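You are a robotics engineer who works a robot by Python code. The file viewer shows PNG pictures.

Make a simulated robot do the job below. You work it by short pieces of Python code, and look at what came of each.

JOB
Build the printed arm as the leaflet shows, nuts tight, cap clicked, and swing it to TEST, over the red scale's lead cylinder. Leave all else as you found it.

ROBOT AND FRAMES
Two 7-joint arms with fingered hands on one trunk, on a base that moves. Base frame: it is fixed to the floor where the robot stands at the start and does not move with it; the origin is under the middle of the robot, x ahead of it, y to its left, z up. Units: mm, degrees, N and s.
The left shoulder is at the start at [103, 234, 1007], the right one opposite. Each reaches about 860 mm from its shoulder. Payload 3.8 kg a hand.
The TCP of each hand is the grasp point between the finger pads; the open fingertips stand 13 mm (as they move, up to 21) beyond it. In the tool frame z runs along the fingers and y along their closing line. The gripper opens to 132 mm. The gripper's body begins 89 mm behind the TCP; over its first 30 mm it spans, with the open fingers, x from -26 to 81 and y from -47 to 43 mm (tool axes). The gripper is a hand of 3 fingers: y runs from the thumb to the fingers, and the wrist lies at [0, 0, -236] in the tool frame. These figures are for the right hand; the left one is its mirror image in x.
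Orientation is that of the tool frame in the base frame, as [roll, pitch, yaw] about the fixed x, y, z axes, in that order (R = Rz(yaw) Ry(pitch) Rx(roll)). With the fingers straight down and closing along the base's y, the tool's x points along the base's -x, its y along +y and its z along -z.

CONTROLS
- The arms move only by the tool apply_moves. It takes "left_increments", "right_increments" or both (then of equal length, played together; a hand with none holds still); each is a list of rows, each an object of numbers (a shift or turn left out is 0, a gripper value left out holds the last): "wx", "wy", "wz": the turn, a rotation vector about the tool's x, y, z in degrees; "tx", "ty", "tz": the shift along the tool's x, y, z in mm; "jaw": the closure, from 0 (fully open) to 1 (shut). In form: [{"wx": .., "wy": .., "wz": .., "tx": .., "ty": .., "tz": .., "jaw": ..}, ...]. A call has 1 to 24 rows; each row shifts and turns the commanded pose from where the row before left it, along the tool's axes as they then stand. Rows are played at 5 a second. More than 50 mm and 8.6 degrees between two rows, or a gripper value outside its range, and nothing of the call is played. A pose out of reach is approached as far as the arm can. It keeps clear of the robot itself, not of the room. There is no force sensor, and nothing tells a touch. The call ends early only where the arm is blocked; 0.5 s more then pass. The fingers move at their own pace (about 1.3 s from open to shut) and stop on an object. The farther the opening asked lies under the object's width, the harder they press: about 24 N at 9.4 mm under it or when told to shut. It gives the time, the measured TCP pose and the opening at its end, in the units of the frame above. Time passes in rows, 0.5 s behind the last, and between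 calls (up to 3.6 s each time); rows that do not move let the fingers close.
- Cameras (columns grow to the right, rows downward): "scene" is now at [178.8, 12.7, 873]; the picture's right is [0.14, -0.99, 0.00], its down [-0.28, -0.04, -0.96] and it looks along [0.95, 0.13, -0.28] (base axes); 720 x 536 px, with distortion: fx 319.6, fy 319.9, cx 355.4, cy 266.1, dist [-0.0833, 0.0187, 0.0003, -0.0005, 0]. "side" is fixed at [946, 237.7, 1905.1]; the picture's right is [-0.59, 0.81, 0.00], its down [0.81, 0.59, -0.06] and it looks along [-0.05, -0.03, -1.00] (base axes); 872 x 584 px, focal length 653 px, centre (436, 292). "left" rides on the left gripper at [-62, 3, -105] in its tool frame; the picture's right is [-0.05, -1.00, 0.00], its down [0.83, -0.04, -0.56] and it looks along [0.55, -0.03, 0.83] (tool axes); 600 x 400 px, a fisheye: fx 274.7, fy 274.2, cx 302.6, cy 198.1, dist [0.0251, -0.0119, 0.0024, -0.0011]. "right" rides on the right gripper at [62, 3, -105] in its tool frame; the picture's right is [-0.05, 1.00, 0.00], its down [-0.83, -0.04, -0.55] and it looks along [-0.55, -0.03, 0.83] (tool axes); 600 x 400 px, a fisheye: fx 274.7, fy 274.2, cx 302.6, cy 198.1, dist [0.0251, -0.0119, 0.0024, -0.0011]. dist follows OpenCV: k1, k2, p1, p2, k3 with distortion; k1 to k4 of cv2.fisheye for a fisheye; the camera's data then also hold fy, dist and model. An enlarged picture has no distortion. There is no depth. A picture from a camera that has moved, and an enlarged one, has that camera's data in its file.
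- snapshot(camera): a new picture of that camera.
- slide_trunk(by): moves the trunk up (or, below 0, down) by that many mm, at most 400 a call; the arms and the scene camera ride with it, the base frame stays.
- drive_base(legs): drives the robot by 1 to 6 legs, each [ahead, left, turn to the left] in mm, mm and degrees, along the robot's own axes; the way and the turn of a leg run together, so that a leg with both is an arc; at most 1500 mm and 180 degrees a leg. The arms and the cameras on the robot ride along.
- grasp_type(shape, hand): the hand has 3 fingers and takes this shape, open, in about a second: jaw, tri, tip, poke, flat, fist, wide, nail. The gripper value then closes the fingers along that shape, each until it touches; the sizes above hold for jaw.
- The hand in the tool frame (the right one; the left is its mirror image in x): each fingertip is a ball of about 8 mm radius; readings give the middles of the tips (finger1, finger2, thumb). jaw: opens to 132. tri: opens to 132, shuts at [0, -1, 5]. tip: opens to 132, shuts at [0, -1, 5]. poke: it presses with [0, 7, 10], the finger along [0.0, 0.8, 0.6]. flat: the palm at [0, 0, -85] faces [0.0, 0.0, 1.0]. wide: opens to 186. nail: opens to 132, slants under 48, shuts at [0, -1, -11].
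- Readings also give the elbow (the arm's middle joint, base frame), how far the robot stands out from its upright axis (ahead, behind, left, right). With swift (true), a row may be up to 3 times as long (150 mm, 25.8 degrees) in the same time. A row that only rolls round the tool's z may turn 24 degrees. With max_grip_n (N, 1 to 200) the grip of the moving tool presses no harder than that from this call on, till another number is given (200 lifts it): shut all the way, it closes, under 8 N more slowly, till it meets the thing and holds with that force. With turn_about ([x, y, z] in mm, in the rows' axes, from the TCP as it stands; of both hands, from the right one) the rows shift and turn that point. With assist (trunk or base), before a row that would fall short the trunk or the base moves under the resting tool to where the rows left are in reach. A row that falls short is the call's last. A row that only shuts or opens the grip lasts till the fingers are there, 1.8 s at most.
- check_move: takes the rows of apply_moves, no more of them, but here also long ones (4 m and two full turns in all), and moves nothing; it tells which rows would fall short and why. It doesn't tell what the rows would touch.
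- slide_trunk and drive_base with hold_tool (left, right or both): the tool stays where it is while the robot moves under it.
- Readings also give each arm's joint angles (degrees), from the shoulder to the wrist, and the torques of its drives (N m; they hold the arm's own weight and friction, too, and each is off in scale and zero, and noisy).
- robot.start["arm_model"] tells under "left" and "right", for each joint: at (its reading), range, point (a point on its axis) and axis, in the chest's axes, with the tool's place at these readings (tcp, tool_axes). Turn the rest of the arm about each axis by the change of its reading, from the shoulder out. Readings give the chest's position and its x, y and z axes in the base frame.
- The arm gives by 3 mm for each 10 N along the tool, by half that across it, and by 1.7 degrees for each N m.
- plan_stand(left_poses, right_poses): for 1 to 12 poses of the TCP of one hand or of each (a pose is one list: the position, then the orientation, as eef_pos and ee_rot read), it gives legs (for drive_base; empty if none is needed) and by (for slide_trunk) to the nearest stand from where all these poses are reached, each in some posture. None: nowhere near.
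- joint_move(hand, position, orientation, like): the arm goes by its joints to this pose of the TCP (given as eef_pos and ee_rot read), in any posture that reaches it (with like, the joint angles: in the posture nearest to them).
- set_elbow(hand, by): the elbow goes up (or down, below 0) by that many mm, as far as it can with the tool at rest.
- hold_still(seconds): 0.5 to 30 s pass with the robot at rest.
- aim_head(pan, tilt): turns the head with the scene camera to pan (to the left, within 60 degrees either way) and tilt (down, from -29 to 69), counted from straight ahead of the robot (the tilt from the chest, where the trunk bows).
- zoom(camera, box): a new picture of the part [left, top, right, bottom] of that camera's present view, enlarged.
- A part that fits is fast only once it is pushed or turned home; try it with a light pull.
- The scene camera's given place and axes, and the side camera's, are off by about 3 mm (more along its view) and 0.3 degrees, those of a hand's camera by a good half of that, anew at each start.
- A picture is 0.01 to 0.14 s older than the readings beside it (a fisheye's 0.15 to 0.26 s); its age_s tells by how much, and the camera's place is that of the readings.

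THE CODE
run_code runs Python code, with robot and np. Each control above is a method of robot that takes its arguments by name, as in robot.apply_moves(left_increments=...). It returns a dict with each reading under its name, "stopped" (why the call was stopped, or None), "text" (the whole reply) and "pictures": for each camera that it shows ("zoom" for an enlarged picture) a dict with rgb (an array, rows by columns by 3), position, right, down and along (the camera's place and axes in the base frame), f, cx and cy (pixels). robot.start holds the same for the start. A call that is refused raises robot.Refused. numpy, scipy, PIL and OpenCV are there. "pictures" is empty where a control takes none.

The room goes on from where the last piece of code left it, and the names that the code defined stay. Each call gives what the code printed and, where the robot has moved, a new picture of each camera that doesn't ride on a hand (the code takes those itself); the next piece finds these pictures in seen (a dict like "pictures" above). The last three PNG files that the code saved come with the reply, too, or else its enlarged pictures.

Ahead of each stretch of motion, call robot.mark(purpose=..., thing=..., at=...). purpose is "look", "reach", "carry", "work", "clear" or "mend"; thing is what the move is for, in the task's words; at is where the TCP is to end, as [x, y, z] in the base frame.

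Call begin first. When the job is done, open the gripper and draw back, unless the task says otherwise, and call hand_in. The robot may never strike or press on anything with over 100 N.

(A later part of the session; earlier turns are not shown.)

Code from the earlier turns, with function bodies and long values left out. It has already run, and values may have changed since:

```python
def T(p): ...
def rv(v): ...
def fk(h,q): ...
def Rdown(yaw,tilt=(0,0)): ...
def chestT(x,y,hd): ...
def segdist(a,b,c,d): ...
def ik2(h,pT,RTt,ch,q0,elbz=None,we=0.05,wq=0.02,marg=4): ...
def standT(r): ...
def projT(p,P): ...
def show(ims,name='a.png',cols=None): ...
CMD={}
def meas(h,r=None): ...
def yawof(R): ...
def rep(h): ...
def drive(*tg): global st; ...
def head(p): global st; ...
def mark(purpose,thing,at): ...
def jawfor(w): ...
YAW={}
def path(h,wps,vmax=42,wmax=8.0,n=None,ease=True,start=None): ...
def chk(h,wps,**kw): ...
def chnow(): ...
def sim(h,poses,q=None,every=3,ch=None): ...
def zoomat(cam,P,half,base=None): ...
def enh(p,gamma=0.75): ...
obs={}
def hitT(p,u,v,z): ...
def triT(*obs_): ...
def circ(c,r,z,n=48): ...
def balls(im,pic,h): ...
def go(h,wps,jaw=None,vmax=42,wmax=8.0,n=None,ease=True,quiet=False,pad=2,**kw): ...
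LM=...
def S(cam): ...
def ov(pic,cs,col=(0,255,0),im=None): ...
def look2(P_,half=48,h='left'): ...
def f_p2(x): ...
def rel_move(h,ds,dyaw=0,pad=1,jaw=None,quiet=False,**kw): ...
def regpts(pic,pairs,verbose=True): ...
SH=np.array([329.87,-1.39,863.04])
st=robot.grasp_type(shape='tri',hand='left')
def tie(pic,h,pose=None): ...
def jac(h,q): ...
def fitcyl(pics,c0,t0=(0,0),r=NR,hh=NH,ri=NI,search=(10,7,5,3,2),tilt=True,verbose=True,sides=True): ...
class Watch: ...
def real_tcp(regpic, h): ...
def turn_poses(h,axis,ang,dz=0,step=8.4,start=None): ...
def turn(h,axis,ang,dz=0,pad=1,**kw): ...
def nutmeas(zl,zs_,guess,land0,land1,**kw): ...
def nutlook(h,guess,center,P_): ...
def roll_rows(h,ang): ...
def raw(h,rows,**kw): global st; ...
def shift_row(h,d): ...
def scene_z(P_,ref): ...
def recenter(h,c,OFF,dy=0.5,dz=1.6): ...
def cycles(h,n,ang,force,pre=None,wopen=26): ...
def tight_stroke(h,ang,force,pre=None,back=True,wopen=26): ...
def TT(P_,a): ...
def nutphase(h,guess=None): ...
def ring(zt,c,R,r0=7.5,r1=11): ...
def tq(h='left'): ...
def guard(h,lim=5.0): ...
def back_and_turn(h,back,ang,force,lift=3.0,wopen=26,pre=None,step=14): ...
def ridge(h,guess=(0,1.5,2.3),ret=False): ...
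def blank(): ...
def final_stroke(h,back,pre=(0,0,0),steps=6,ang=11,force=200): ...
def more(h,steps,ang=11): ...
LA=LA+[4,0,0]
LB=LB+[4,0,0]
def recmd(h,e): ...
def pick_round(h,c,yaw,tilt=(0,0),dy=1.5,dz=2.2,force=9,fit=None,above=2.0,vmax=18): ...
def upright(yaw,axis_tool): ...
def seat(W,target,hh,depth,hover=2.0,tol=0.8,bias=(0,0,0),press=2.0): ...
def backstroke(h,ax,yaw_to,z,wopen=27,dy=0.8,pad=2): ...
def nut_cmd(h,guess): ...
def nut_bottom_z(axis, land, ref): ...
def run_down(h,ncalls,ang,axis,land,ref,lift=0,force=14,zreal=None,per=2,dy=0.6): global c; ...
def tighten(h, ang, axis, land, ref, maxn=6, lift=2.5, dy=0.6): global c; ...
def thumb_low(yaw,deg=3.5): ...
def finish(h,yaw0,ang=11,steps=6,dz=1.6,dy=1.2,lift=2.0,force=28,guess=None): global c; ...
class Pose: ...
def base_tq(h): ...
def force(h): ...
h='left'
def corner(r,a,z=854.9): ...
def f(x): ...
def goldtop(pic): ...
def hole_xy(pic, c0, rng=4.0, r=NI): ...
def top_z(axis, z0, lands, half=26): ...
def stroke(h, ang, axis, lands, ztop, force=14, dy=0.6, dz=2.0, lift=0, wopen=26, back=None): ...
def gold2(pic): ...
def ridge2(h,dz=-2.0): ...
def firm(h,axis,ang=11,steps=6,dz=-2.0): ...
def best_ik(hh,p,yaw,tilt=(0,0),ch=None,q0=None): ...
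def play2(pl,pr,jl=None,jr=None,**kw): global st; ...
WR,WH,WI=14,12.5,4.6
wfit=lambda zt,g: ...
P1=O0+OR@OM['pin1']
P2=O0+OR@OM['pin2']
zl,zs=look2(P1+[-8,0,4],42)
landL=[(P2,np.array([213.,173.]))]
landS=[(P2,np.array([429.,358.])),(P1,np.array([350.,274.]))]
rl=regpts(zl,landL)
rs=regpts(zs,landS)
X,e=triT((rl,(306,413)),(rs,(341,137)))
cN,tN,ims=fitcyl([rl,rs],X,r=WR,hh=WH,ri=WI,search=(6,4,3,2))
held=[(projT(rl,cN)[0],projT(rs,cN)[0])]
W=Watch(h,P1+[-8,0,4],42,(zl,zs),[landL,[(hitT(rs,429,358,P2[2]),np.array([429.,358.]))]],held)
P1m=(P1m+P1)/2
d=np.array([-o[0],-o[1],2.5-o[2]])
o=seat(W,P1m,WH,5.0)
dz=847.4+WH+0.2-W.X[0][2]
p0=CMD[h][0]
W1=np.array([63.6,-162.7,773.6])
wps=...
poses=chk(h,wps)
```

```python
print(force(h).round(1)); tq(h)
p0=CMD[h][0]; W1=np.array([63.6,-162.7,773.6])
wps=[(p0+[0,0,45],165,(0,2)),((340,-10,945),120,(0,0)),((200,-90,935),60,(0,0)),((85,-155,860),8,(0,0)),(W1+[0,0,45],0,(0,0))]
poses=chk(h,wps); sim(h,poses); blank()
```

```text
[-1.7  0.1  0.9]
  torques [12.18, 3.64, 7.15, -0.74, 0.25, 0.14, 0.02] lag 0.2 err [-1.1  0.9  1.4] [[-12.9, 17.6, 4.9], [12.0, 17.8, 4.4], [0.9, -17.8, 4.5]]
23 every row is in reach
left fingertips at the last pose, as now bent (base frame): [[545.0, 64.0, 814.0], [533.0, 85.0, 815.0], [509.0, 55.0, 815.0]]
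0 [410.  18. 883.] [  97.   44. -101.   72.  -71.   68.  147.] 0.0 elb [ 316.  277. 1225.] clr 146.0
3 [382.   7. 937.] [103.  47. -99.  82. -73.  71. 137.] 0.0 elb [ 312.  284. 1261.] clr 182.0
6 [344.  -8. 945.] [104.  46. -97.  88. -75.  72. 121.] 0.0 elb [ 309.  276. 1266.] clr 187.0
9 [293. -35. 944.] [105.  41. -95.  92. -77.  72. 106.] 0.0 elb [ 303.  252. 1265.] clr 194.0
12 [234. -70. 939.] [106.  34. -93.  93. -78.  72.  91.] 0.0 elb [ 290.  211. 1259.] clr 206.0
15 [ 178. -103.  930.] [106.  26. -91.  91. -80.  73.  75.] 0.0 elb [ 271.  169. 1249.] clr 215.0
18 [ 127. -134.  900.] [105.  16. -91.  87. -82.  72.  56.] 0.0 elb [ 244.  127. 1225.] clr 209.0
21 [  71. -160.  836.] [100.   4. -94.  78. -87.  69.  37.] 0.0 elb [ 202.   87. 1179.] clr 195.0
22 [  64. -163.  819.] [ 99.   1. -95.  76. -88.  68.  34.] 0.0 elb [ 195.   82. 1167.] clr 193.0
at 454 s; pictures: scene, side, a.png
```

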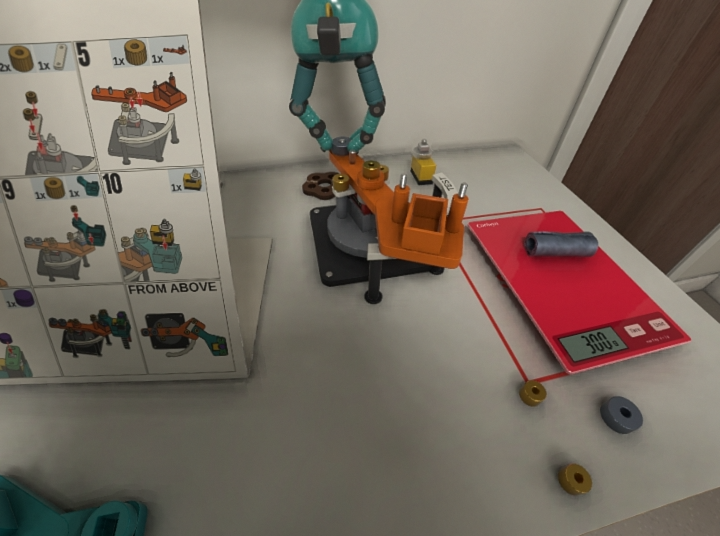

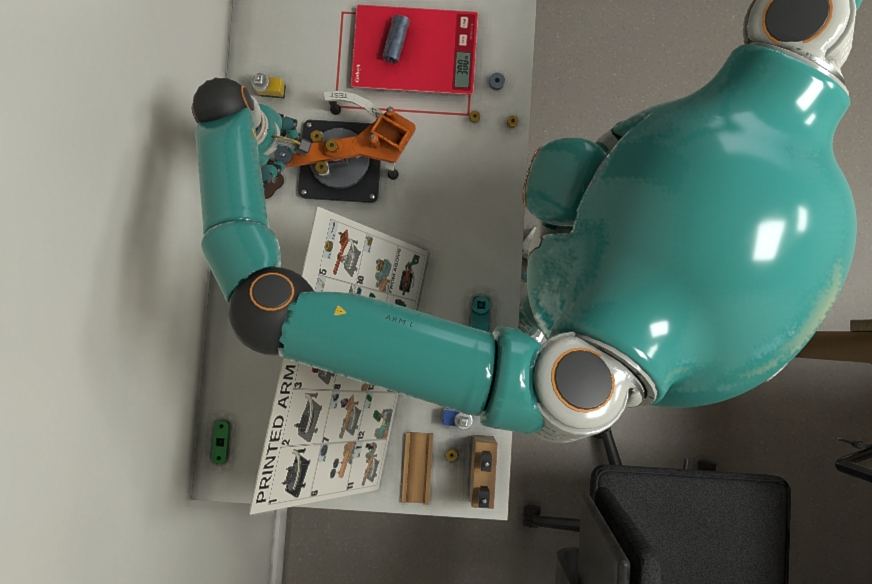

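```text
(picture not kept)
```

```python
mark('clear','grey weight',p0+[0,0,45]); raw(h,[dict(jaw=jawfor(38))])
mark('reach','second grey weight',W1+[0,0,2]); go(h,wps,jaw=[None,None,None,jawfor(44)],pad=3)
zt=tie(zoomat(h,W1,55),h,CMD[h])
cw,tw,ims=fitcyl([zt],W1+(CMD[h][0]-meas(h)[0]),r=WR,hh=WH,ri=WI,tilt=False,search=(20,14,8,5,3,2)); print(cw-W1, meas(h)[0]-CMD[h][0]); show([balls(ims[0],S(h) if 0 else zt,h)])
```

```text
left p [  63.2 -163.   818.2] yaw 0.1 zax [ 0. -0. -1.] err [-0.4 -0.3 -0.4] [-0.2 -0.   0.1] w 42.9 t 460.9 stopped None
   q [98.3, 1.4, -95.1, 76.2, -89.0, 67.8, 34.3] elb [ 193.   83. 1164.] tips [[-11.5, 29.0, 4.9], [12.4, 30.6, 5.8], [-0.2, -31.5, 5.3]]
pfit [  62.67 -162.46  771.37] n 287 med 0.52
[-0.93  0.24 -2.23] [-0.44 -0.32 -0.4 ]
at 461 s; pictures: scene, side, a.png
```

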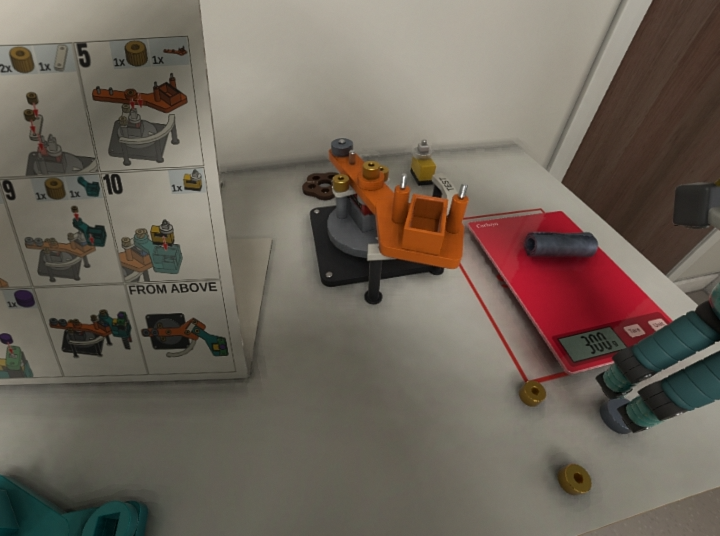

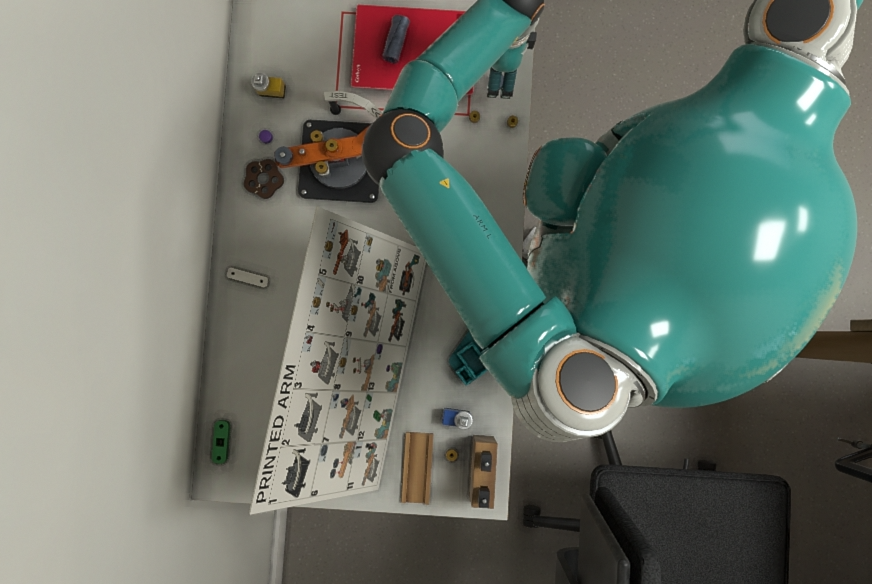

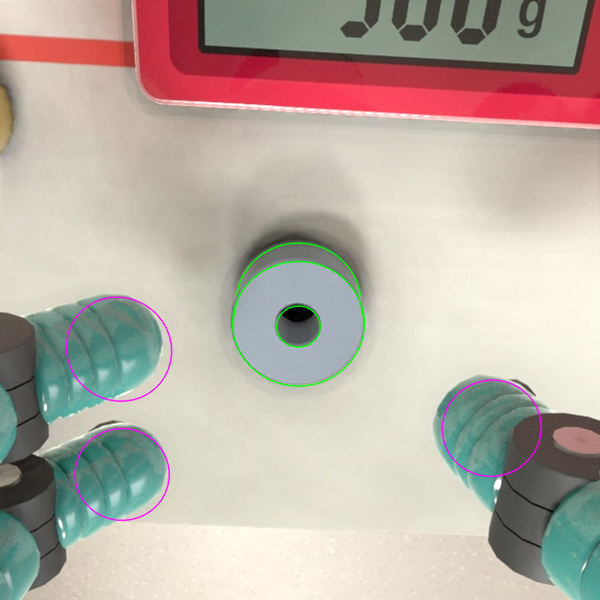

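```python
def onz(zt,c,z):
    o=T(zt['position']); return o+(c-o)*(z-o[2])/(c[2]-o[2])
def wfit2(zt,g):
    c,t,ims=wfit(zt,g); zr=773.6-(meas(h)[0]-CMD[h][0])[2]; return onz(zt,c,0.65*zr+0.35*c[2]),t,ims
cw=onz(zt,cw,774.0)
rn,ims=pick_round(h,cw,0,(0,0),dy=1.3,dz=2.6,force=12,fit=wfit2); 
tgt=P2+[0,0,6+WH]-Rdown(13)@rn; p0=CMD[h][0]
wps=[(p0+[0,0,30],0,(0,0)),((110,-140,880),2,(0,0)),((220,-75,940),7,(0,0)),((340,-8,930),12,(0,0)),(tgt+[-3,-1,18],13,(0,0)),(tgt,13,(0,0))]
show(ims)
```

```text
clr 180
correct [ 0.5 -0.3 -4.3]
left p [  64.6 -163.7  773.4] yaw 0.1 zax [ 0. -0. -1.] err [ 0.4  0.3 -0.9] [-0.2 -0.   0.1] w 17.8 t 464.4 stopped None
   q [94.1, -1.6, -98.3, 71.1, -91.2, 65.0, 32.6] elb [ 181.   81. 1136.] tips [[-11.7, 17.4, 5.8], [12.7, 18.3, 5.5], [1.1, -17.3, 4.1]]
in tool [-0.5  2.4  1.2]
at 464 s; pictures: scene, side, a.png
```

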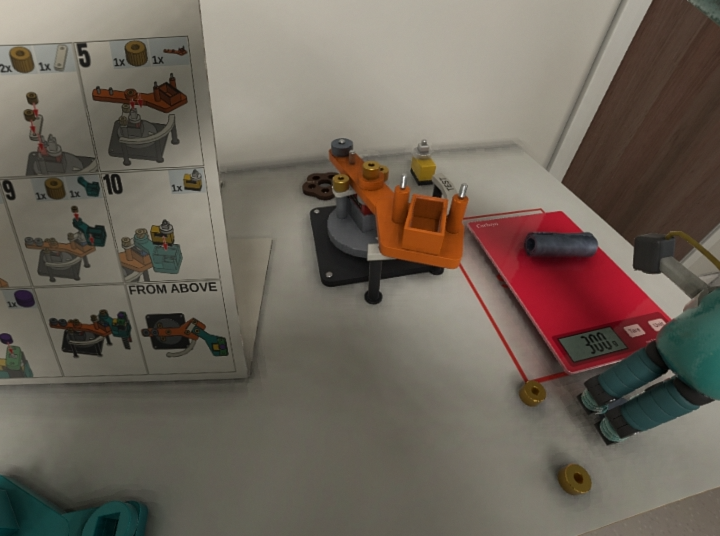

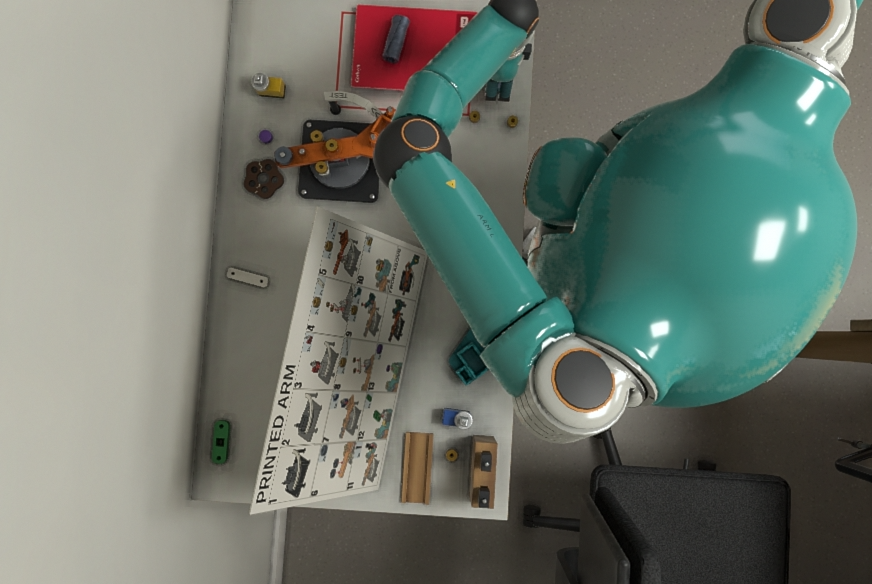

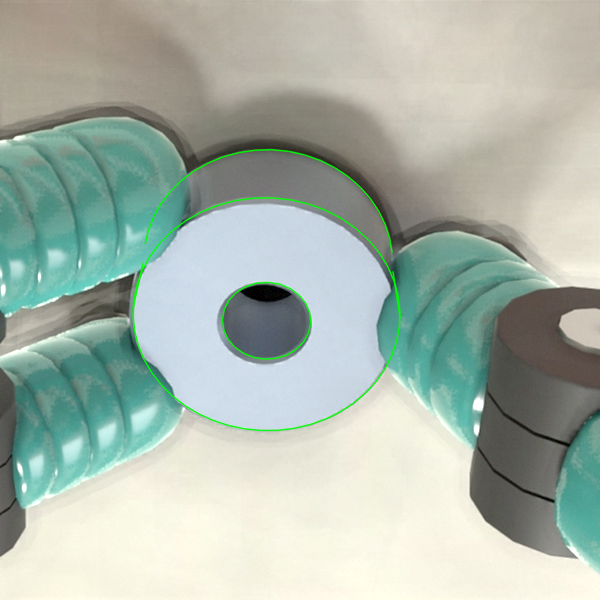

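```python
mark('carry','second grey weight',tgt-[0,0,19]); go(h,wps,pad=3)
zl,zs=look2(P2+[5,0,4],42); show([enh(zl),enh(zs)])
```

```text
left p [380.3   9.3 878.9] yaw 13.2 zax [ 0.01  0.   -1.  ] err [ 1.4  1.6 -1.4] [ 0.2 -0.3  0.2] w 18.1 t 467.7 stopped None
   q [93.4, 44.9, -93.2, 80.8, -82.5, 70.8, 6.5] elb [ 318.  285. 1209.] tips [[-11.7, 17.4, 5.8], [12.7, 18.3, 5.5], [1.1, -17.3, 4.1]]
at 468 s; pictures: scene, side, a.png
```

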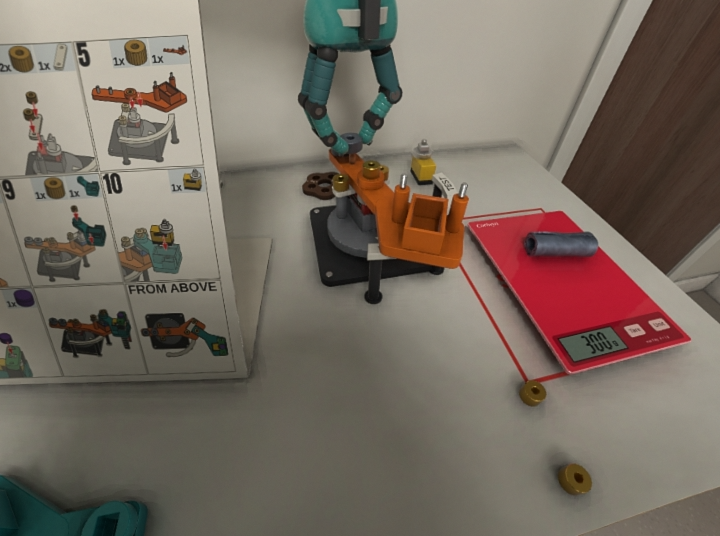

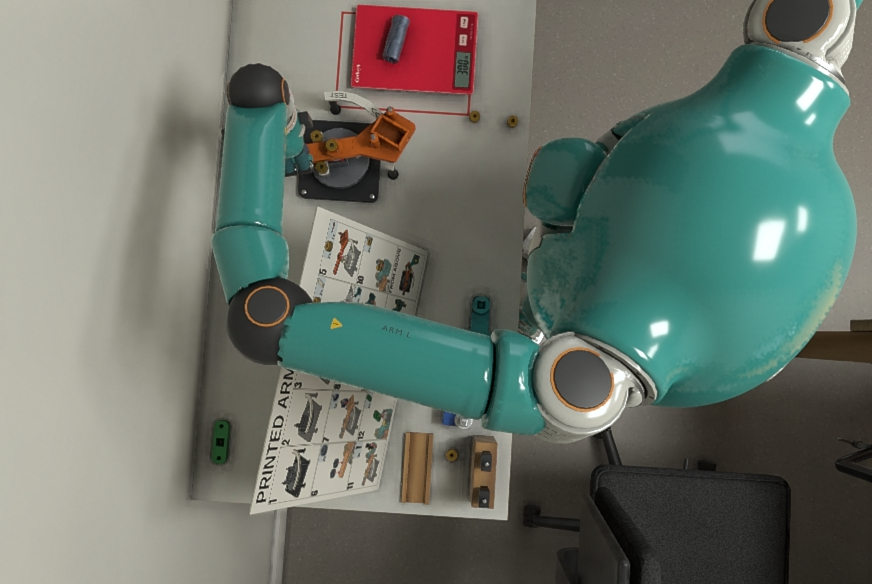

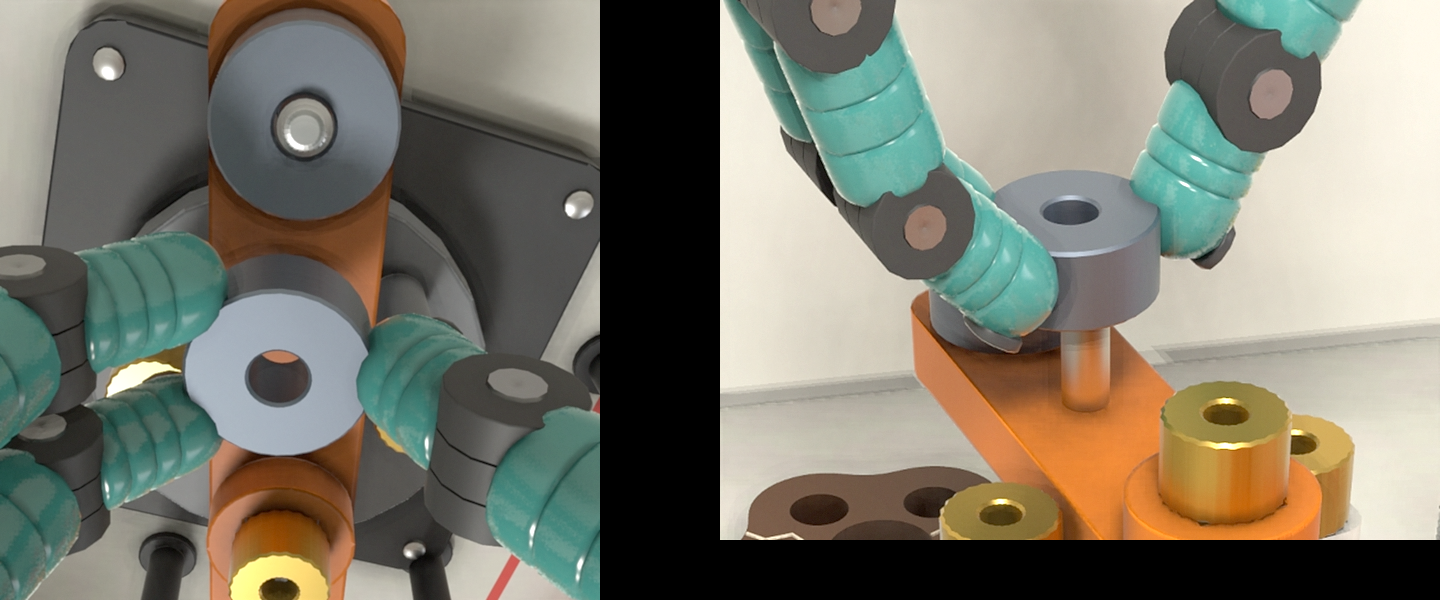

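```python
HN=np.array([SH[0],SH[1],867.5])
landL=[(P1,np.array([305.,130.]))]; landS=[(HN,np.array([505.,413.]))]
rl=regpts(zl,landL); rs=regpts(zs,landS)
print('pin2 base',hitT(rs,365.5,401,847.4)-P2, 'hub nut in left',hitT(rl,280,590,867.5)-HN)
X,e=triT((rl,(278,378)),(rs,(351,211))); print(X-P2,e)
cN,tN,ims=fitcyl([rl,rs],X,r=WR,hh=WH,ri=WI,search=(6,4,3,2)); print(cN-P2,'bottom',cN+rv([tN[0],tN[1],0])@[0,0,-WH]-P2)
show([ov(p_,[circ(P1,4,P1[2]-1),circ(P2,4,P2[2]-1),circ(P2,4,847.4)],(0,0,255),im) for p_,im in zip((rl,rs),ims)])
```

```text
reg [ 0.06 -0.18] [0. 0.]
reg [0.54 0.34] [ 0. -0.]
pin2 base [ -5.46   0.63 -13.13] hub nut in left [ 1.21 -0.14  0.  ]
[ 0.51  1.77 15.99] [0.09 0.09]
pfit [379.43  11.82 876.44  -1.18  -2.18] n 338 med 0.64
[ 0.53  1.6  15.91] bottom [1.01 1.34 3.42]
at 468 s; pictures: a.png
```

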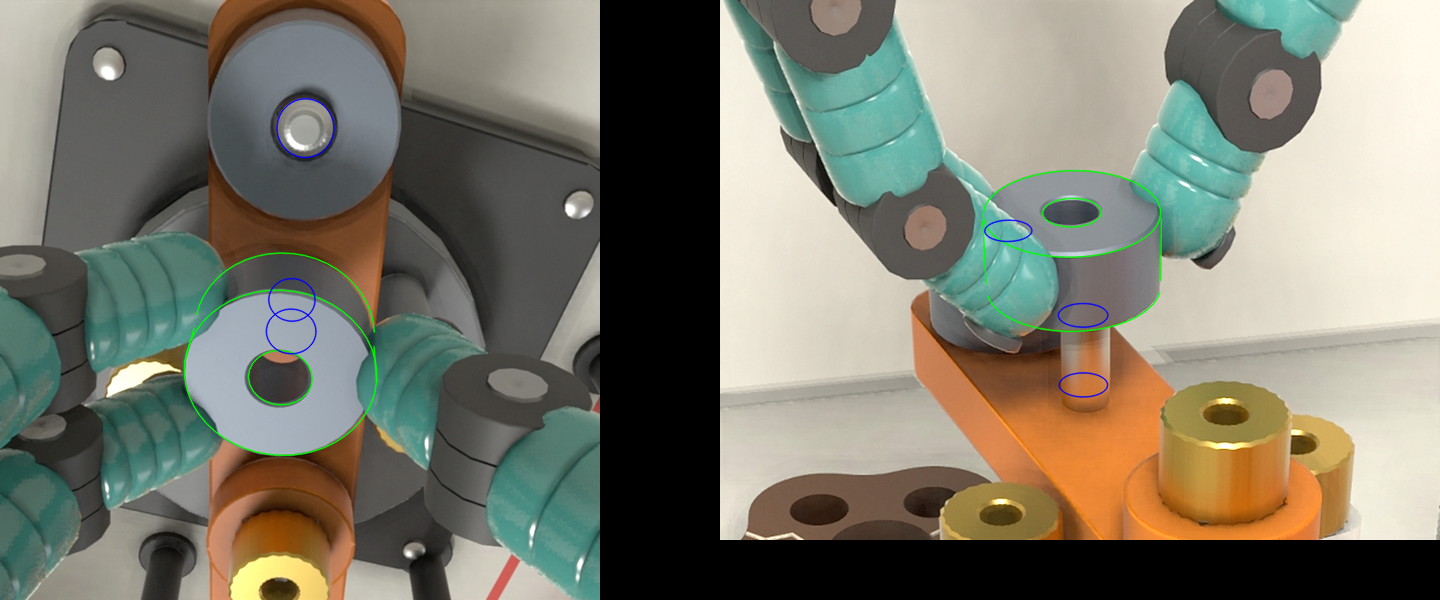

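```python
P2m=P2+[0,-0.3,0]
W=Watch(h,P2+[5,0,4],42,(zl,zs),[landL,landS],[(projT(rl,cN)[0],projT(rs,cN)[0])]); base_tq(h)
rel_move(h,[(-0.5,-0.9,-0.5,0.5,0.9,0),(-0.2,-0.7,-0.8,0.4,0.7,0)],pad=2,quiet=True); print(W.update()[0]-P2m-[0,0,WH])
o=seat(W,P2m,WH,4.5,hover=2.5,tol=1.25); print(force(h).round(1))
W.view([circ(W.X[0],WR,W.X[0][2])])
```

```text
held [379.43  11.82 876.44] miss 0.0
  scores [0.98, 0.99, 0.99, 0.94]
  held [377.87   9.41 877.31] miss 0.26
[-1.02 -0.51  4.28]
  scores [0.99, 1.0, 0.98, 0.99]
  held [377.88   9.07 876.08] miss 0.07
off [-1.02 -0.85  3.06]
  scores [0.99, 1.0, 0.99, 0.99]
  held [378.23  10.05 875.66] miss 0.11
off [-0.66  0.13  2.63]
  scores [0.97, 0.99, 0.59, 1.0]
  held [380.3    9.55 867.74] miss 0.3
off [ 1.41 -0.37 -5.29]
  torques [11.6, 3.23, 7.68, -1.31, -0.02, 0.06, 0.02] lag 0.1 err [-2.6  0.6  0.5] [[-11.7, 17.4, 5.8], [12.7, 17.9, 4.9], [1.1, -17.3, 4.1]]
[ 0.7 -0.3 -1.1]
at 472 s; pictures: scene, side, a.png
```

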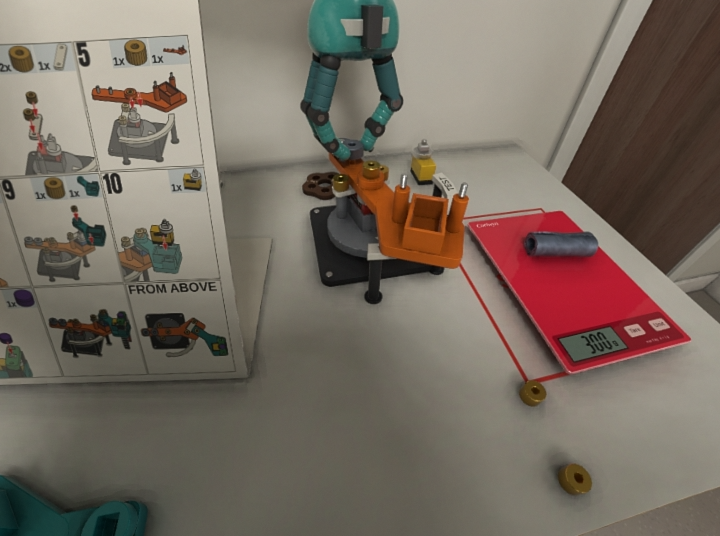

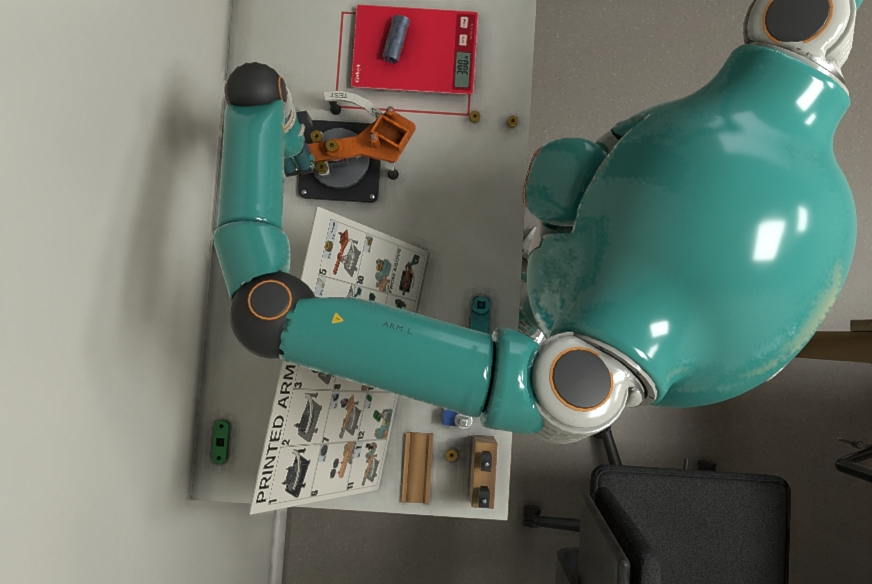

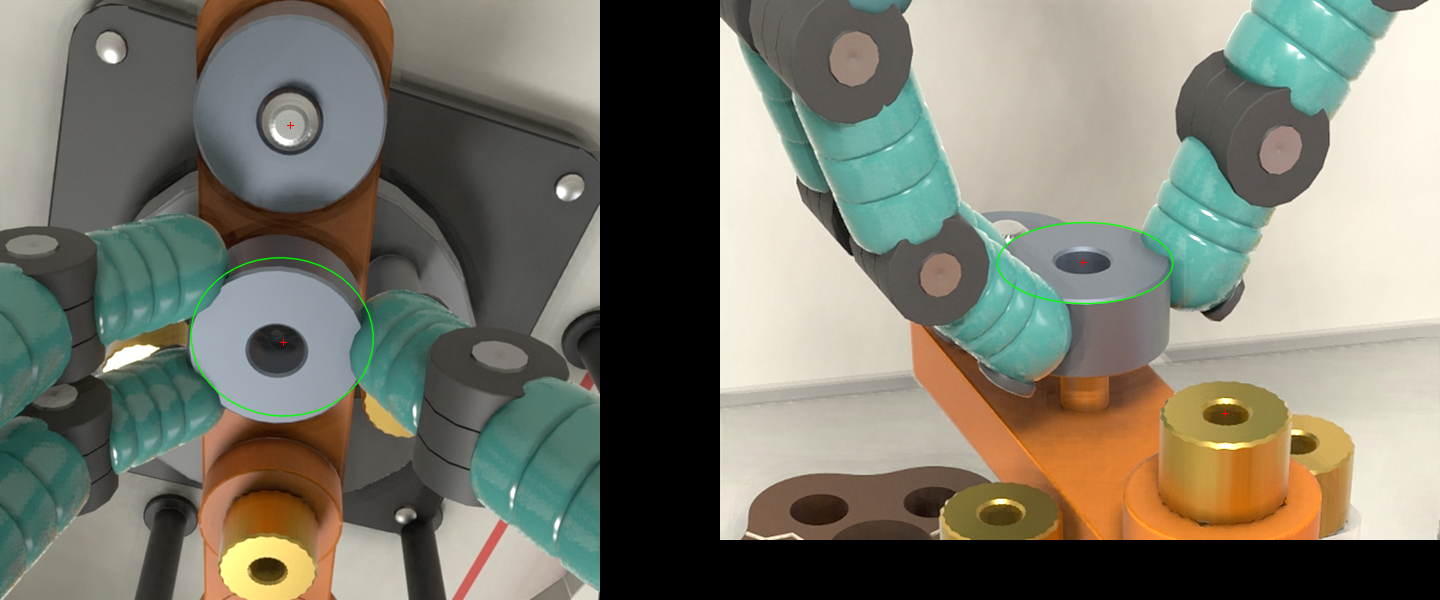

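```python
rel_move(h,[(0,0,-3.1)]*3,pad=2,quiet=True); print(force(h).round(1)); tq(h)
show([enh(p) for p in look2(P2+[5,0,4],42)])
TASK={'blue':[((87,432,817),86,(0,0))],'pocket':[((228,-24,902),63,(0,0)),((228,-24,935),63,(0,0))],'strap':[((459,218,758),-11.6,(0,3))],
'A':[((32,-92,776),60,(0,0))],'B':[((99,-96,776),60,(0,0))],'teal':[((66,300,790),0,(0,0))],'D':[((103,496,776),90,(0,0))],'yel':[((472,-122,812),90,(0,0))],
'f':[((52,485,875),0,(0,0)),((52,541,875),0,(0,0)),((52,541,965),0,(0,0))],'green':[((499,500,762),90,(-3,4))],'cap':[((465,-36,770),120,(0,0))],'site':[((137,19,930),-20,(0,0)),((137,45,1040),-20,(0,0))]}
q00=np.array([95,45,-93,85,-80,70,0.])
def okk(ch,p,yaw,tilt):
    best=None
    for q0 in (q00,np.array([80,110,-110,125,-90,60,0.])):
        q0=q0.copy(); q,e,pts=ik2('left',np.array(p,float),Rdown(yaw,tilt),ch,q0,elbz=1330,we=0.02,marg=5)
        cl=min(segdist(pts[3],pts[5],LA,LB),segdist(pts[1],pts[3],LA,LB)-10)
        if best is None or (e,-cl)<(best[0],-best[1]): best=(round(e,0),cl,q,pts)
        if e<1: break
    return best
import time; t0=time.time()
for S_ in [(-142,145,-30),(-200,145,-30),(-220,120,-30),(-240,100,-30),(-200,80,-30),(-240,145,-40),(-220,80,-40),(-180,60,-30),(-180,60,-20),(-160,40,-20),(-200,40,-30),(-160,0,-20)]:
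    ch=chestT(*S_); out=[]
    for k,v in TASK.items():
        r=[okk(ch,*a) for a in v]; e=max(x[0] for x in r); cl=min(x[1] for x in r)
        out.append('%s:%s'%(k,('ok' if e<2 else 'X%d'%e)+('' if cl>100 else '/c%d'%cl)))
    print(S_,' '.join(out))
print(time.time()-t0)
```

```text
[ 0.4  0.  -1.1]
  torques [11.79, 3.54, 7.05, -0.55, -0.11, 0.06, 0.1] lag 0.1 err [-0.7  0.9  0.8] [[-11.7, 17.4, 5.8], [12.7, 17.9, 4.9], [1.1, -17.3, 4.1]]
(-142, 145, -30) blue:X56 pocket:ok strap:ok/c94 A:ok B:ok teal:X66 D:X11 yel:X32 f:X85 green:ok/c74 cap:X2/c58 site:ok
(-200, 145, -30) blue:X32 pocket:ok strap:ok/c67 A:ok B:ok teal:X42 D:ok yel:X58 f:X71 green:X4/c21 cap:X29/c59 site:ok
(-220, 120, -30) blue:X16 pocket:ok strap:ok/c56 A:ok B:ok teal:X35 D:ok yel:X57 f:X67 green:X19/c16 cap:X30/c67 site:ok
(-240, 100, -30) blue:ok pocket:ok strap:ok/c42 A:ok B:ok teal:X25 D:ok yel:X60 f:X59 green:X34/c10 cap:X34/c74 site:ok
(-200, 80, -30) blue:X10 pocket:ok strap:ok/c70 A:ok B:ok teal:X44 D:ok yel:X33 f:X63 green:X17/c18 cap:X8/c78 site:ok
(-240, 145, -40) blue:X21 pocket:ok strap:ok/c64 A:ok B:ok teal:X41 D:ok yel:X51 f:X69 green:X13/c17 cap:X24/c67 site:ok
(-220, 80, -40) blue:X4 pocket:ok strap:ok/c76 A:ok B:ok teal:X47 D:ok yel:X18 f:X51 green:X16/c19 cap:ok/c95 site:ok
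(-180, 60, -30) blue:X9 pocket:ok strap:ok/c79 A:ok B:ok teal:X51 D:ok yel:X16 f:X58 green:X11/c21 cap:ok/c98 site:ok
(-180, 60, -20) blue:X4 pocket:ok strap:ok/c61 A:ok B:ok teal:X36 D:ok yel:X41 f:X50 green:X25/c15 cap:X16/c79 site:ok
(-160, 40, -20) blue:X3 pocket:ok strap:ok/c72 A:ok B:ok teal:X44 D:ok yel:X24 f:X57 green:X19/c18 cap:ok/c81 site:ok
(-200, 40, -30) blue:ok pocket:ok strap:ok/c70 A:ok B:ok teal:X38 D:ok yel:X19 f:X48 green:X26/c16 cap:ok/c93 site:ok
(-160, 0, -20) blue:ok pocket:ok strap:ok/c72 A:ok B:ok teal:X35 D:ok yel:X11 f:X44 green:X29/c16 cap:ok site:X2
71.32871413230896
at 473 s; pictures: scene, side, a.png
```

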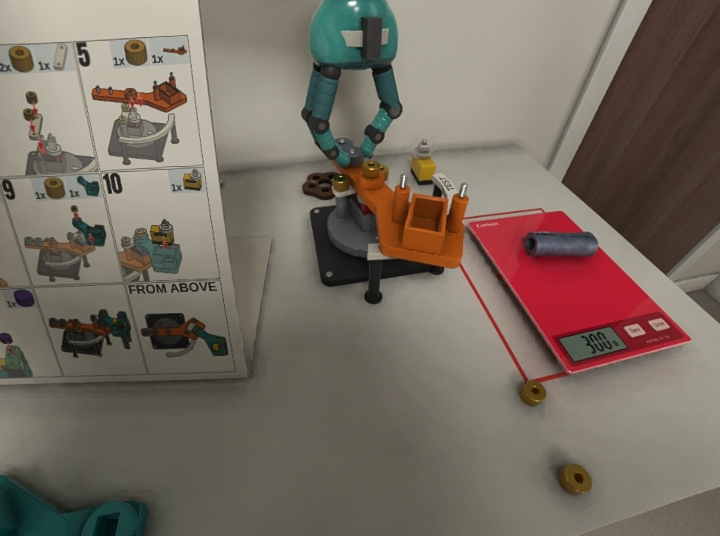

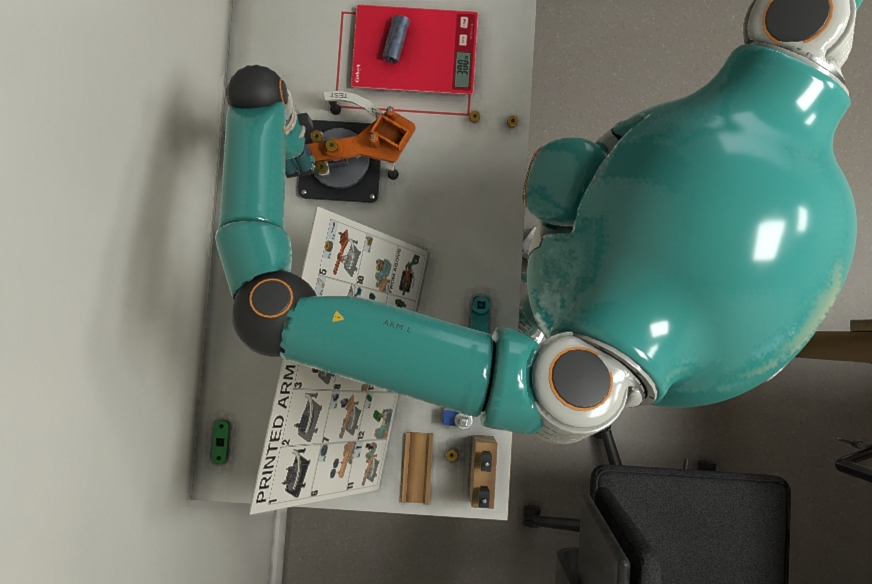

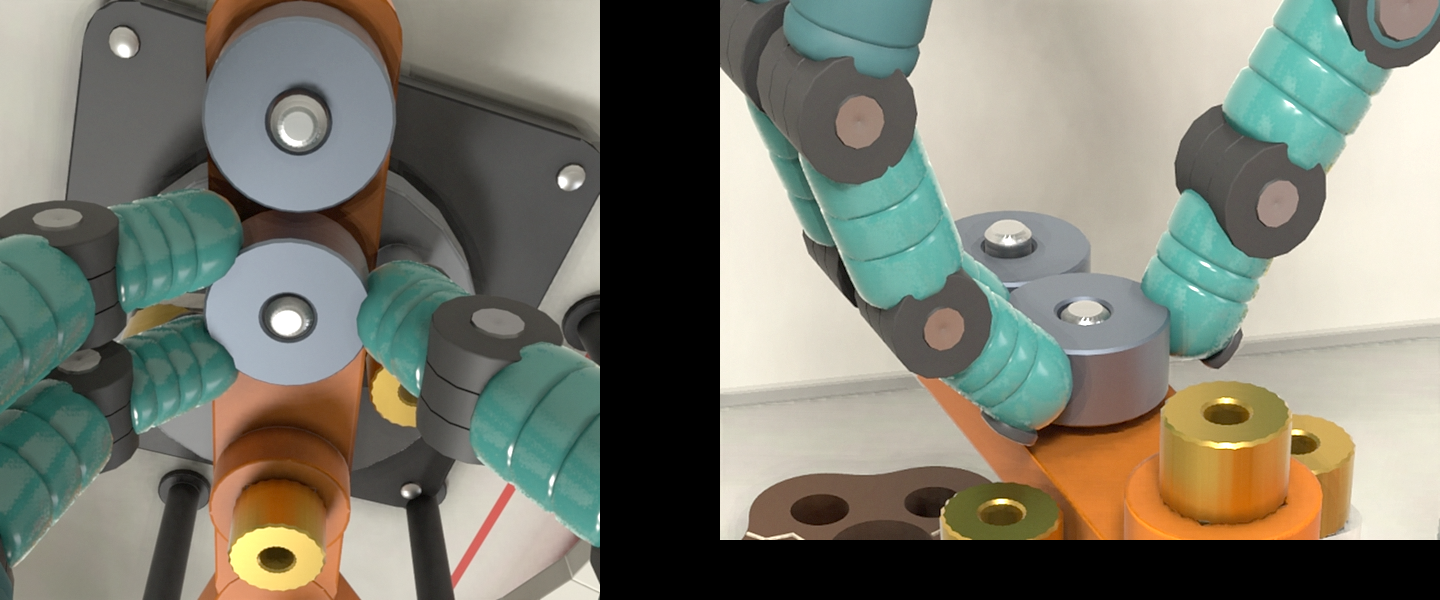

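```python
p0=CMD[h][0]; up=(p0+[-6,-2,85],13,(0,0))
posu,_=path(h,[up]); q=sim(h,posu,every=9)
for S_ in [(-200,40,-30),(-205,30,-26),(-200,20,-25)]:
    print(S_); ch=chestT(*S_); p,R,_=fk(h,q); pT=ch[1]@p+ch[0]; RTt=ch[1]@R; y0=yawof(RTt); print(pT.round(0),y0)
    sv=YAW[h]; YAW[h]=y0
    poses,_=path(h,[((190,0,955),35,(0,0)),((130,200,950),60,(0,0)),((92,400,920),82,(0,0)),((87,432,870),86,(0,0)),((87,432,817),86,(0,0))],start=(pT,RTt)); YAW[h]=sv
    q1=sim(h,poses,q=q,every=4,ch=ch)
    for nm,(p_,y_,t_) in dict(strap=((459,218,758),-11.6,(0,4)),yel=((472,-122,812),90,(0,0))).items():
        e,cl,qq,pts=okk(ch,p_,y_,t_); print('  ',nm,e,cl.round(0),qq.round(0),pts[3].round(0))
blank()
```

```text
0 [380.   7. 876.] [ 93.  44. -93.  79. -81.  72.   5.] 0.0 elb [ 317.  280. 1205.] clr 128.0
3 [375.   5. 945.] [ 99.  48. -90.  84. -79.  77.   7.] 0.0 elb [ 315.  292. 1244.] clr 181.0
(-200, 40, -30)
[ 316. -102.  945.] 12.848202196861111
0 [296. -91. 947.] [100.  50. -91.  90. -79.  76.  14.] 0.0 elb [ 259.  197. 1250.] clr 206.0
4 [180.  19. 955.] [102.  69. -93. 129. -84.  72.  58.] 0.0 elb [ 247.  297. 1281.] clr 226.0
8 [135. 176. 951.] [ 139.   92. -146.  143.  -81.   59.   57.] 25.0 elb [ 162.  416. 1347.] clr 215.0
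12 [103. 336. 937.] [ 110.  146. -121.  143.  -87.   82.   31.] 32.8 elb [ -65.  553. 1228.] clr 240.0
16 [ 87. 432. 835.] [  46.  133. -112.  140. -118.   23.   55.] 0.0 elb [  12.  505. 1352.] clr 274.0
17 [ 87. 432. 817.] [  49.  129. -116.  138. -126.   23.   61.] 0.0 elb [  24.  511. 1335.] clr 271.0
   strap 0.0 71.0 [  87.   60. -133.   58.  -39.   48.  -81.] [ 261.  285. 1191.]
   yel 19.0 145.0 [ 86.  17. -92.  11. -74.  70.  40.] [ 204.   58. 1119.]
(-205, 30, -26)
[320. -75. 945.] 16.848202196861106
0 [299. -69. 947.] [100.  50. -91.  90. -79.  76.  14.] 0.0 elb [ 242.  217. 1250.] clr 203.0
4 [176.  26. 955.] [102.  67. -93. 128. -84.  72.  55.] 0.0 elb [ 226.  308. 1280.] clr 229.0
8 [134. 182. 951.] [ 139.   90. -146.  143.  -83.   57.   56.] 16.0 elb [ 134.  423. 1352.] clr 227.0
12 [102. 339. 937.] [ 124.  146. -129.  143.  -93.   89.   33.] 21.0 elb [ -87.  552. 1189.] clr 256.0
16 [ 87. 432. 835.] [  74.  135. -127.  137. -109.   38.   40.] 0.0 elb [ -60.  533. 1311.] clr 274.0
17 [ 87. 432. 817.] [  76.  131. -131.  135. -113.   35.   44.] 0.0 elb [ -42.  535. 1303.] clr 271.0
   strap 0.0 61.0 [  86.   54. -132.   49.  -37.   52.  -85.] [ 243.  274. 1173.]
   yel 28.0 147.0 [ 87.  14. -91.  11. -75.  68.  39.] [ 188.   61. 1120.]
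(-200, 20, -25)
[327. -76. 945.] 17.84820219686111
0 [305. -70. 947.] [100.  50. -91.  90. -79.  76.  13.] 0.0 elb [ 243.  215. 1250.] clr 202.0
4 [178.  22. 955.] [102.  67. -93. 129. -84.  72.  54.] 0.0 elb [ 227.  303. 1280.] clr 229.0
8 [135. 179. 951.] [ 139.   90. -146.  143.  -83.   57.   54.] 17.0 elb [ 131.  420. 1352.] clr 225.0
12 [103. 337. 937.] [ 123.  146. -128.  143.  -92.   88.   31.] 20.0 elb [ -94.  544. 1193.] clr 257.0
16 [ 87. 432. 835.] [  72.  135. -125.  136. -107.   37.   37.] 0.0 elb [ -60.  524. 1315.] clr 274.0
17 [ 87. 432. 817.] [  73.  131. -129.  134. -112.   34.   42.] 0.0 elb [ -42.  526. 1306.] clr 271.0
   strap 0.0 62.0 [  86.   54. -132.   50.  -37.   52.  -85.] [ 244.  272. 1175.]
   yel 25.0 150.0 [ 87.  14. -92.  11. -75.  68.  38.] [ 191.   56. 1120.]
at 473 s; pictures: a.png
```

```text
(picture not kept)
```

```python
def simq(h,poses,q,ch):
    Q=[];E=[];C=[]
    for p,R in poses:
        q,e,pts=ik2(h,p,R,ch,q,marg=0.5); Q.append(q); E.append(e); C.append(segdist(pts[3],pts[5],LA,LB))
    return np.array(Q),max(E),min(C),pts
BW=[((190,10,950),35,(0,6)),((135,170,880),58,(-4,16)),((110,330,858),78,(-8,12)),((89,425,850),86,(-1,1)),((87,432,817),86,(0,0))]
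for S_ in [(-200,40,-30),(-205,20,-28),(-190,0,-25),(-190,-20,-22),(-210,0,-30),(-220,10,-33),(-180,-20,-20)]:
    ch=chestT(*S_); p,R,_=fk(h,q); pT=ch[1]@p+ch[0]; RTt=ch[1]@R; y0=yawof(RTt); sv=YAW[h]; YAW[h]=y0
    poses,_=path(h,BW,start=(pT,RTt)); YAW[h]=sv
    Q,e,cl,pts=simq(h,poses,q,ch); e2,cl2,qq,pts2=okk(ch,(459,218,758),-11.6,(0,4))
    print(S_,'e %.1f'%e,'max',Q.max(0).round(0),'min',Q.min(0).round(0),'end',Q[-1].round(0),'| strap',e2,cl2.round(0),qq.round(0))
blank()
```

```text
(-200, 40, -30) e 0.0 max [100. 139. -91. 141. -78.  76.  52.] min [  69.   50. -135.   90. -118.   33.   13.] end [  74.  136. -135.  137. -118.   33.   48.] | strap 0.0 71.0 [  87.   60. -133.   58.  -39.   48.  -81.]
(-205, 20, -28) e 0.0 max [100. 137. -91. 138. -78.  76.  48.] min [  70.   50. -131.   90. -112.   32.   13.] end [  72.  134. -131.  134. -112.   32.   41.] | strap 0.0 65.0 [  86.   58. -132.   53.  -38.   51.  -85.]
(-190, 0, -25) e 0.0 max [100. 137. -91. 139. -78.  76.  47.] min [  70.   50. -130.   90. -109.   31.   12.] end [  72.  133. -130.  132. -109.   31.   36.] | strap 0.0 67.0 [  87.   58. -133.   55.  -38.   50.  -85.]
(-190, -20, -22) e 0.0 max [100. 134. -91. 136. -78.  76.  43.] min [  70.   50. -126.   90. -103.   32.   12.] end [  71.  130. -126.  129. -103.   32.   30.] | strap 0.0 60.0 [  86.   54. -131.   50.  -37.   52.  -89.]
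(-210, 0, -30) e 0.0 max [ 99. 140. -91. 138. -78.  76.  45.] min [  70.   51. -134.   90. -106.   30.   12.] end [  72.  137. -134.  130. -106.   30.   32.] | strap 0.0 65.0 [  84.   63. -131.   54.  -38.   50.  -87.]
(-220, 10, -33) e 0.0 max [ 99. 142. -91. 138. -78.  76.  45.] min [  69.   51. -136.   90. -106.   29.   12.] end [  73.  139. -136.  131. -106.   29.   33.] | strap 0.0 65.0 [  83.   65. -130.   54.  -37.   50.  -87.]
(-180, -20, -20) e 0.0 max [100. 133. -91. 137. -78.  76.  44.] min [  70.   50. -125.   90. -105.   32.   12.] end [  71.  129. -125.  130. -105.   32.   31.] | strap 0.0 62.0 [  87.   53. -132.   51.  -38.   52.  -88.]
at 473 s; pictures: a.png
```

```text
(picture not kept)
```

```python
mark('clear','second grey weight',up[0]); raw(h,[dict(jaw=jawfor(36))]); go(h,[(p0+[0,0,30],13,(0,0)),up],pad=0,quiet=True)
mark('reach','blue servo',(87,432,817)); hd0=standT(st)[2]
drive((-196,10,-27)); dh=standT(st)[2]-hd0; YAW['left']+=dh; YAW['right']+=dh
head((230,0,860)); rep(h)
poses=chk(h,BW[:-1]); Q,e,cl,pts=simq(h,poses,np.array(st[h+'_joint angles']),chnow()); print(e,cl,Q.max(0).round(0),Q.min(0).round(0))
blank()
```

```text
stand [-195.89   12.03  -26.79] None , tilt: [18.4, 46.5]
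head [42.7, 40.4]
left p [ 327.4 -101.7  947.1] yaw 16.3 zax [ 0. -0. -1.] err [-0.   0.4  0. ] [0. 0. 0.] w 36.4 t 478.8 stopped None
   q [98.9, 47.8, -90.0, 84.0, -79.1, 76.9, 7.7] elb [ 254.  182. 1246.] tips [[-12.7, 26.0, 5.0], [11.9, 24.9, 5.3], [-0.1, -26.5, 3.7]]
16 every row is in reach
left fingertips at the last pose, as now bent (base frame): [[1033.0, 386.0, 845.0], [1012.0, 374.0, 845.0], [1048.0, 333.0, 845.0]]
0.004868257713777291 146.88665406623164 [100. 139. -90. 139. -78.  76.  48.] [  68.   50. -122.   90. -100.   36.   13.]
at 479 s; pictures: scene, side, a.png
```

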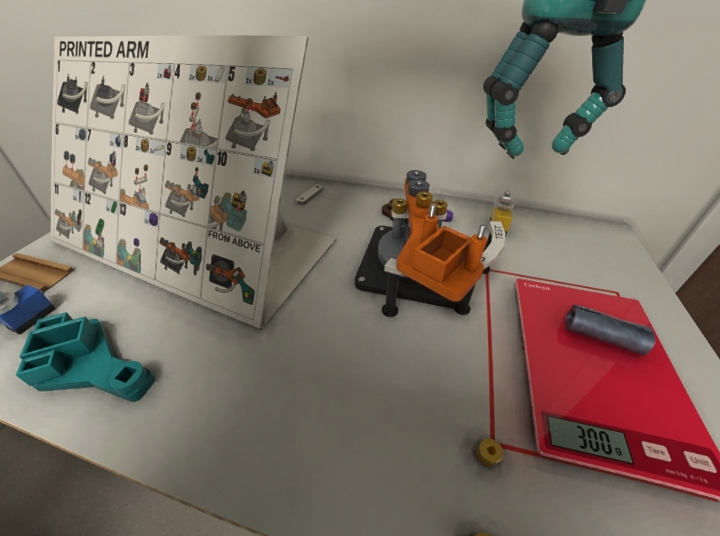

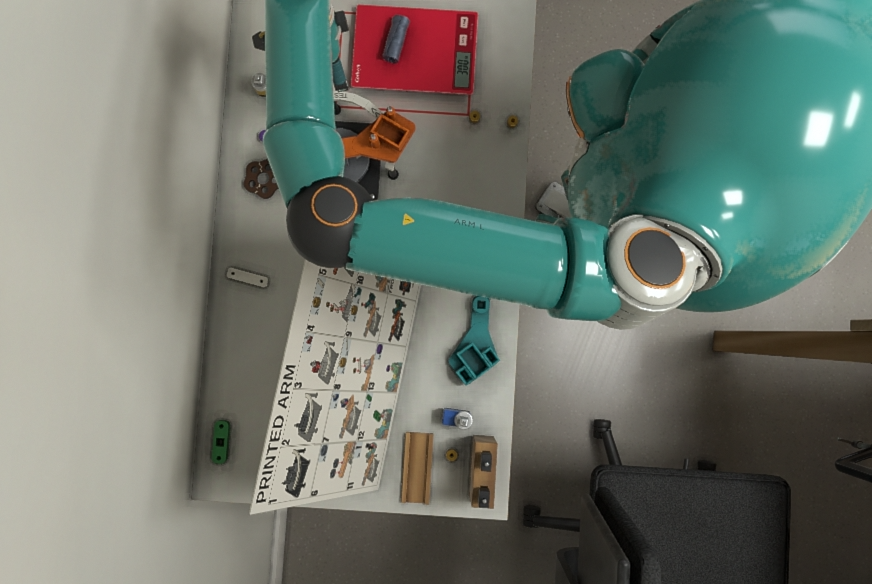

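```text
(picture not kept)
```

```python
obs['pocket2']=dict(scene=zoomat('scene',(245,-25,860),60),side=zoomat('side',(245,-25,860),70),scene_w=zoomat('scene',(300,-10,840),130))
BW2=BW[:3]+[((87,430,852),86,(0,0))]
go(h,BW2,jaw=[None]*3+[jawfor(44)],pad=3)
zl=zoomat(h,(92,432,805),50); show([enh(zl),enh(obs['pocket2']['scene']),enh(obs['pocket2']['side'])])
```

```text
left p [ 88.2 431.5 850.7] yaw 86.1 zax [-0. -0. -1.] err [ 1.2  1.5 -1.3] [-0.1  0.   0.1] w 44.1 t 482.9 stopped None
   q [61.9, 138.3, -118.8, 136.8, -102.2, 32.1, 32.7] elb [ -54.  498. 1342.] tips [[-12.5, 29.8, 5.3], [11.7, 29.8, 4.5], [-0.5, -31.3, 3.9]]
at 483 s; pictures: scene, side
```

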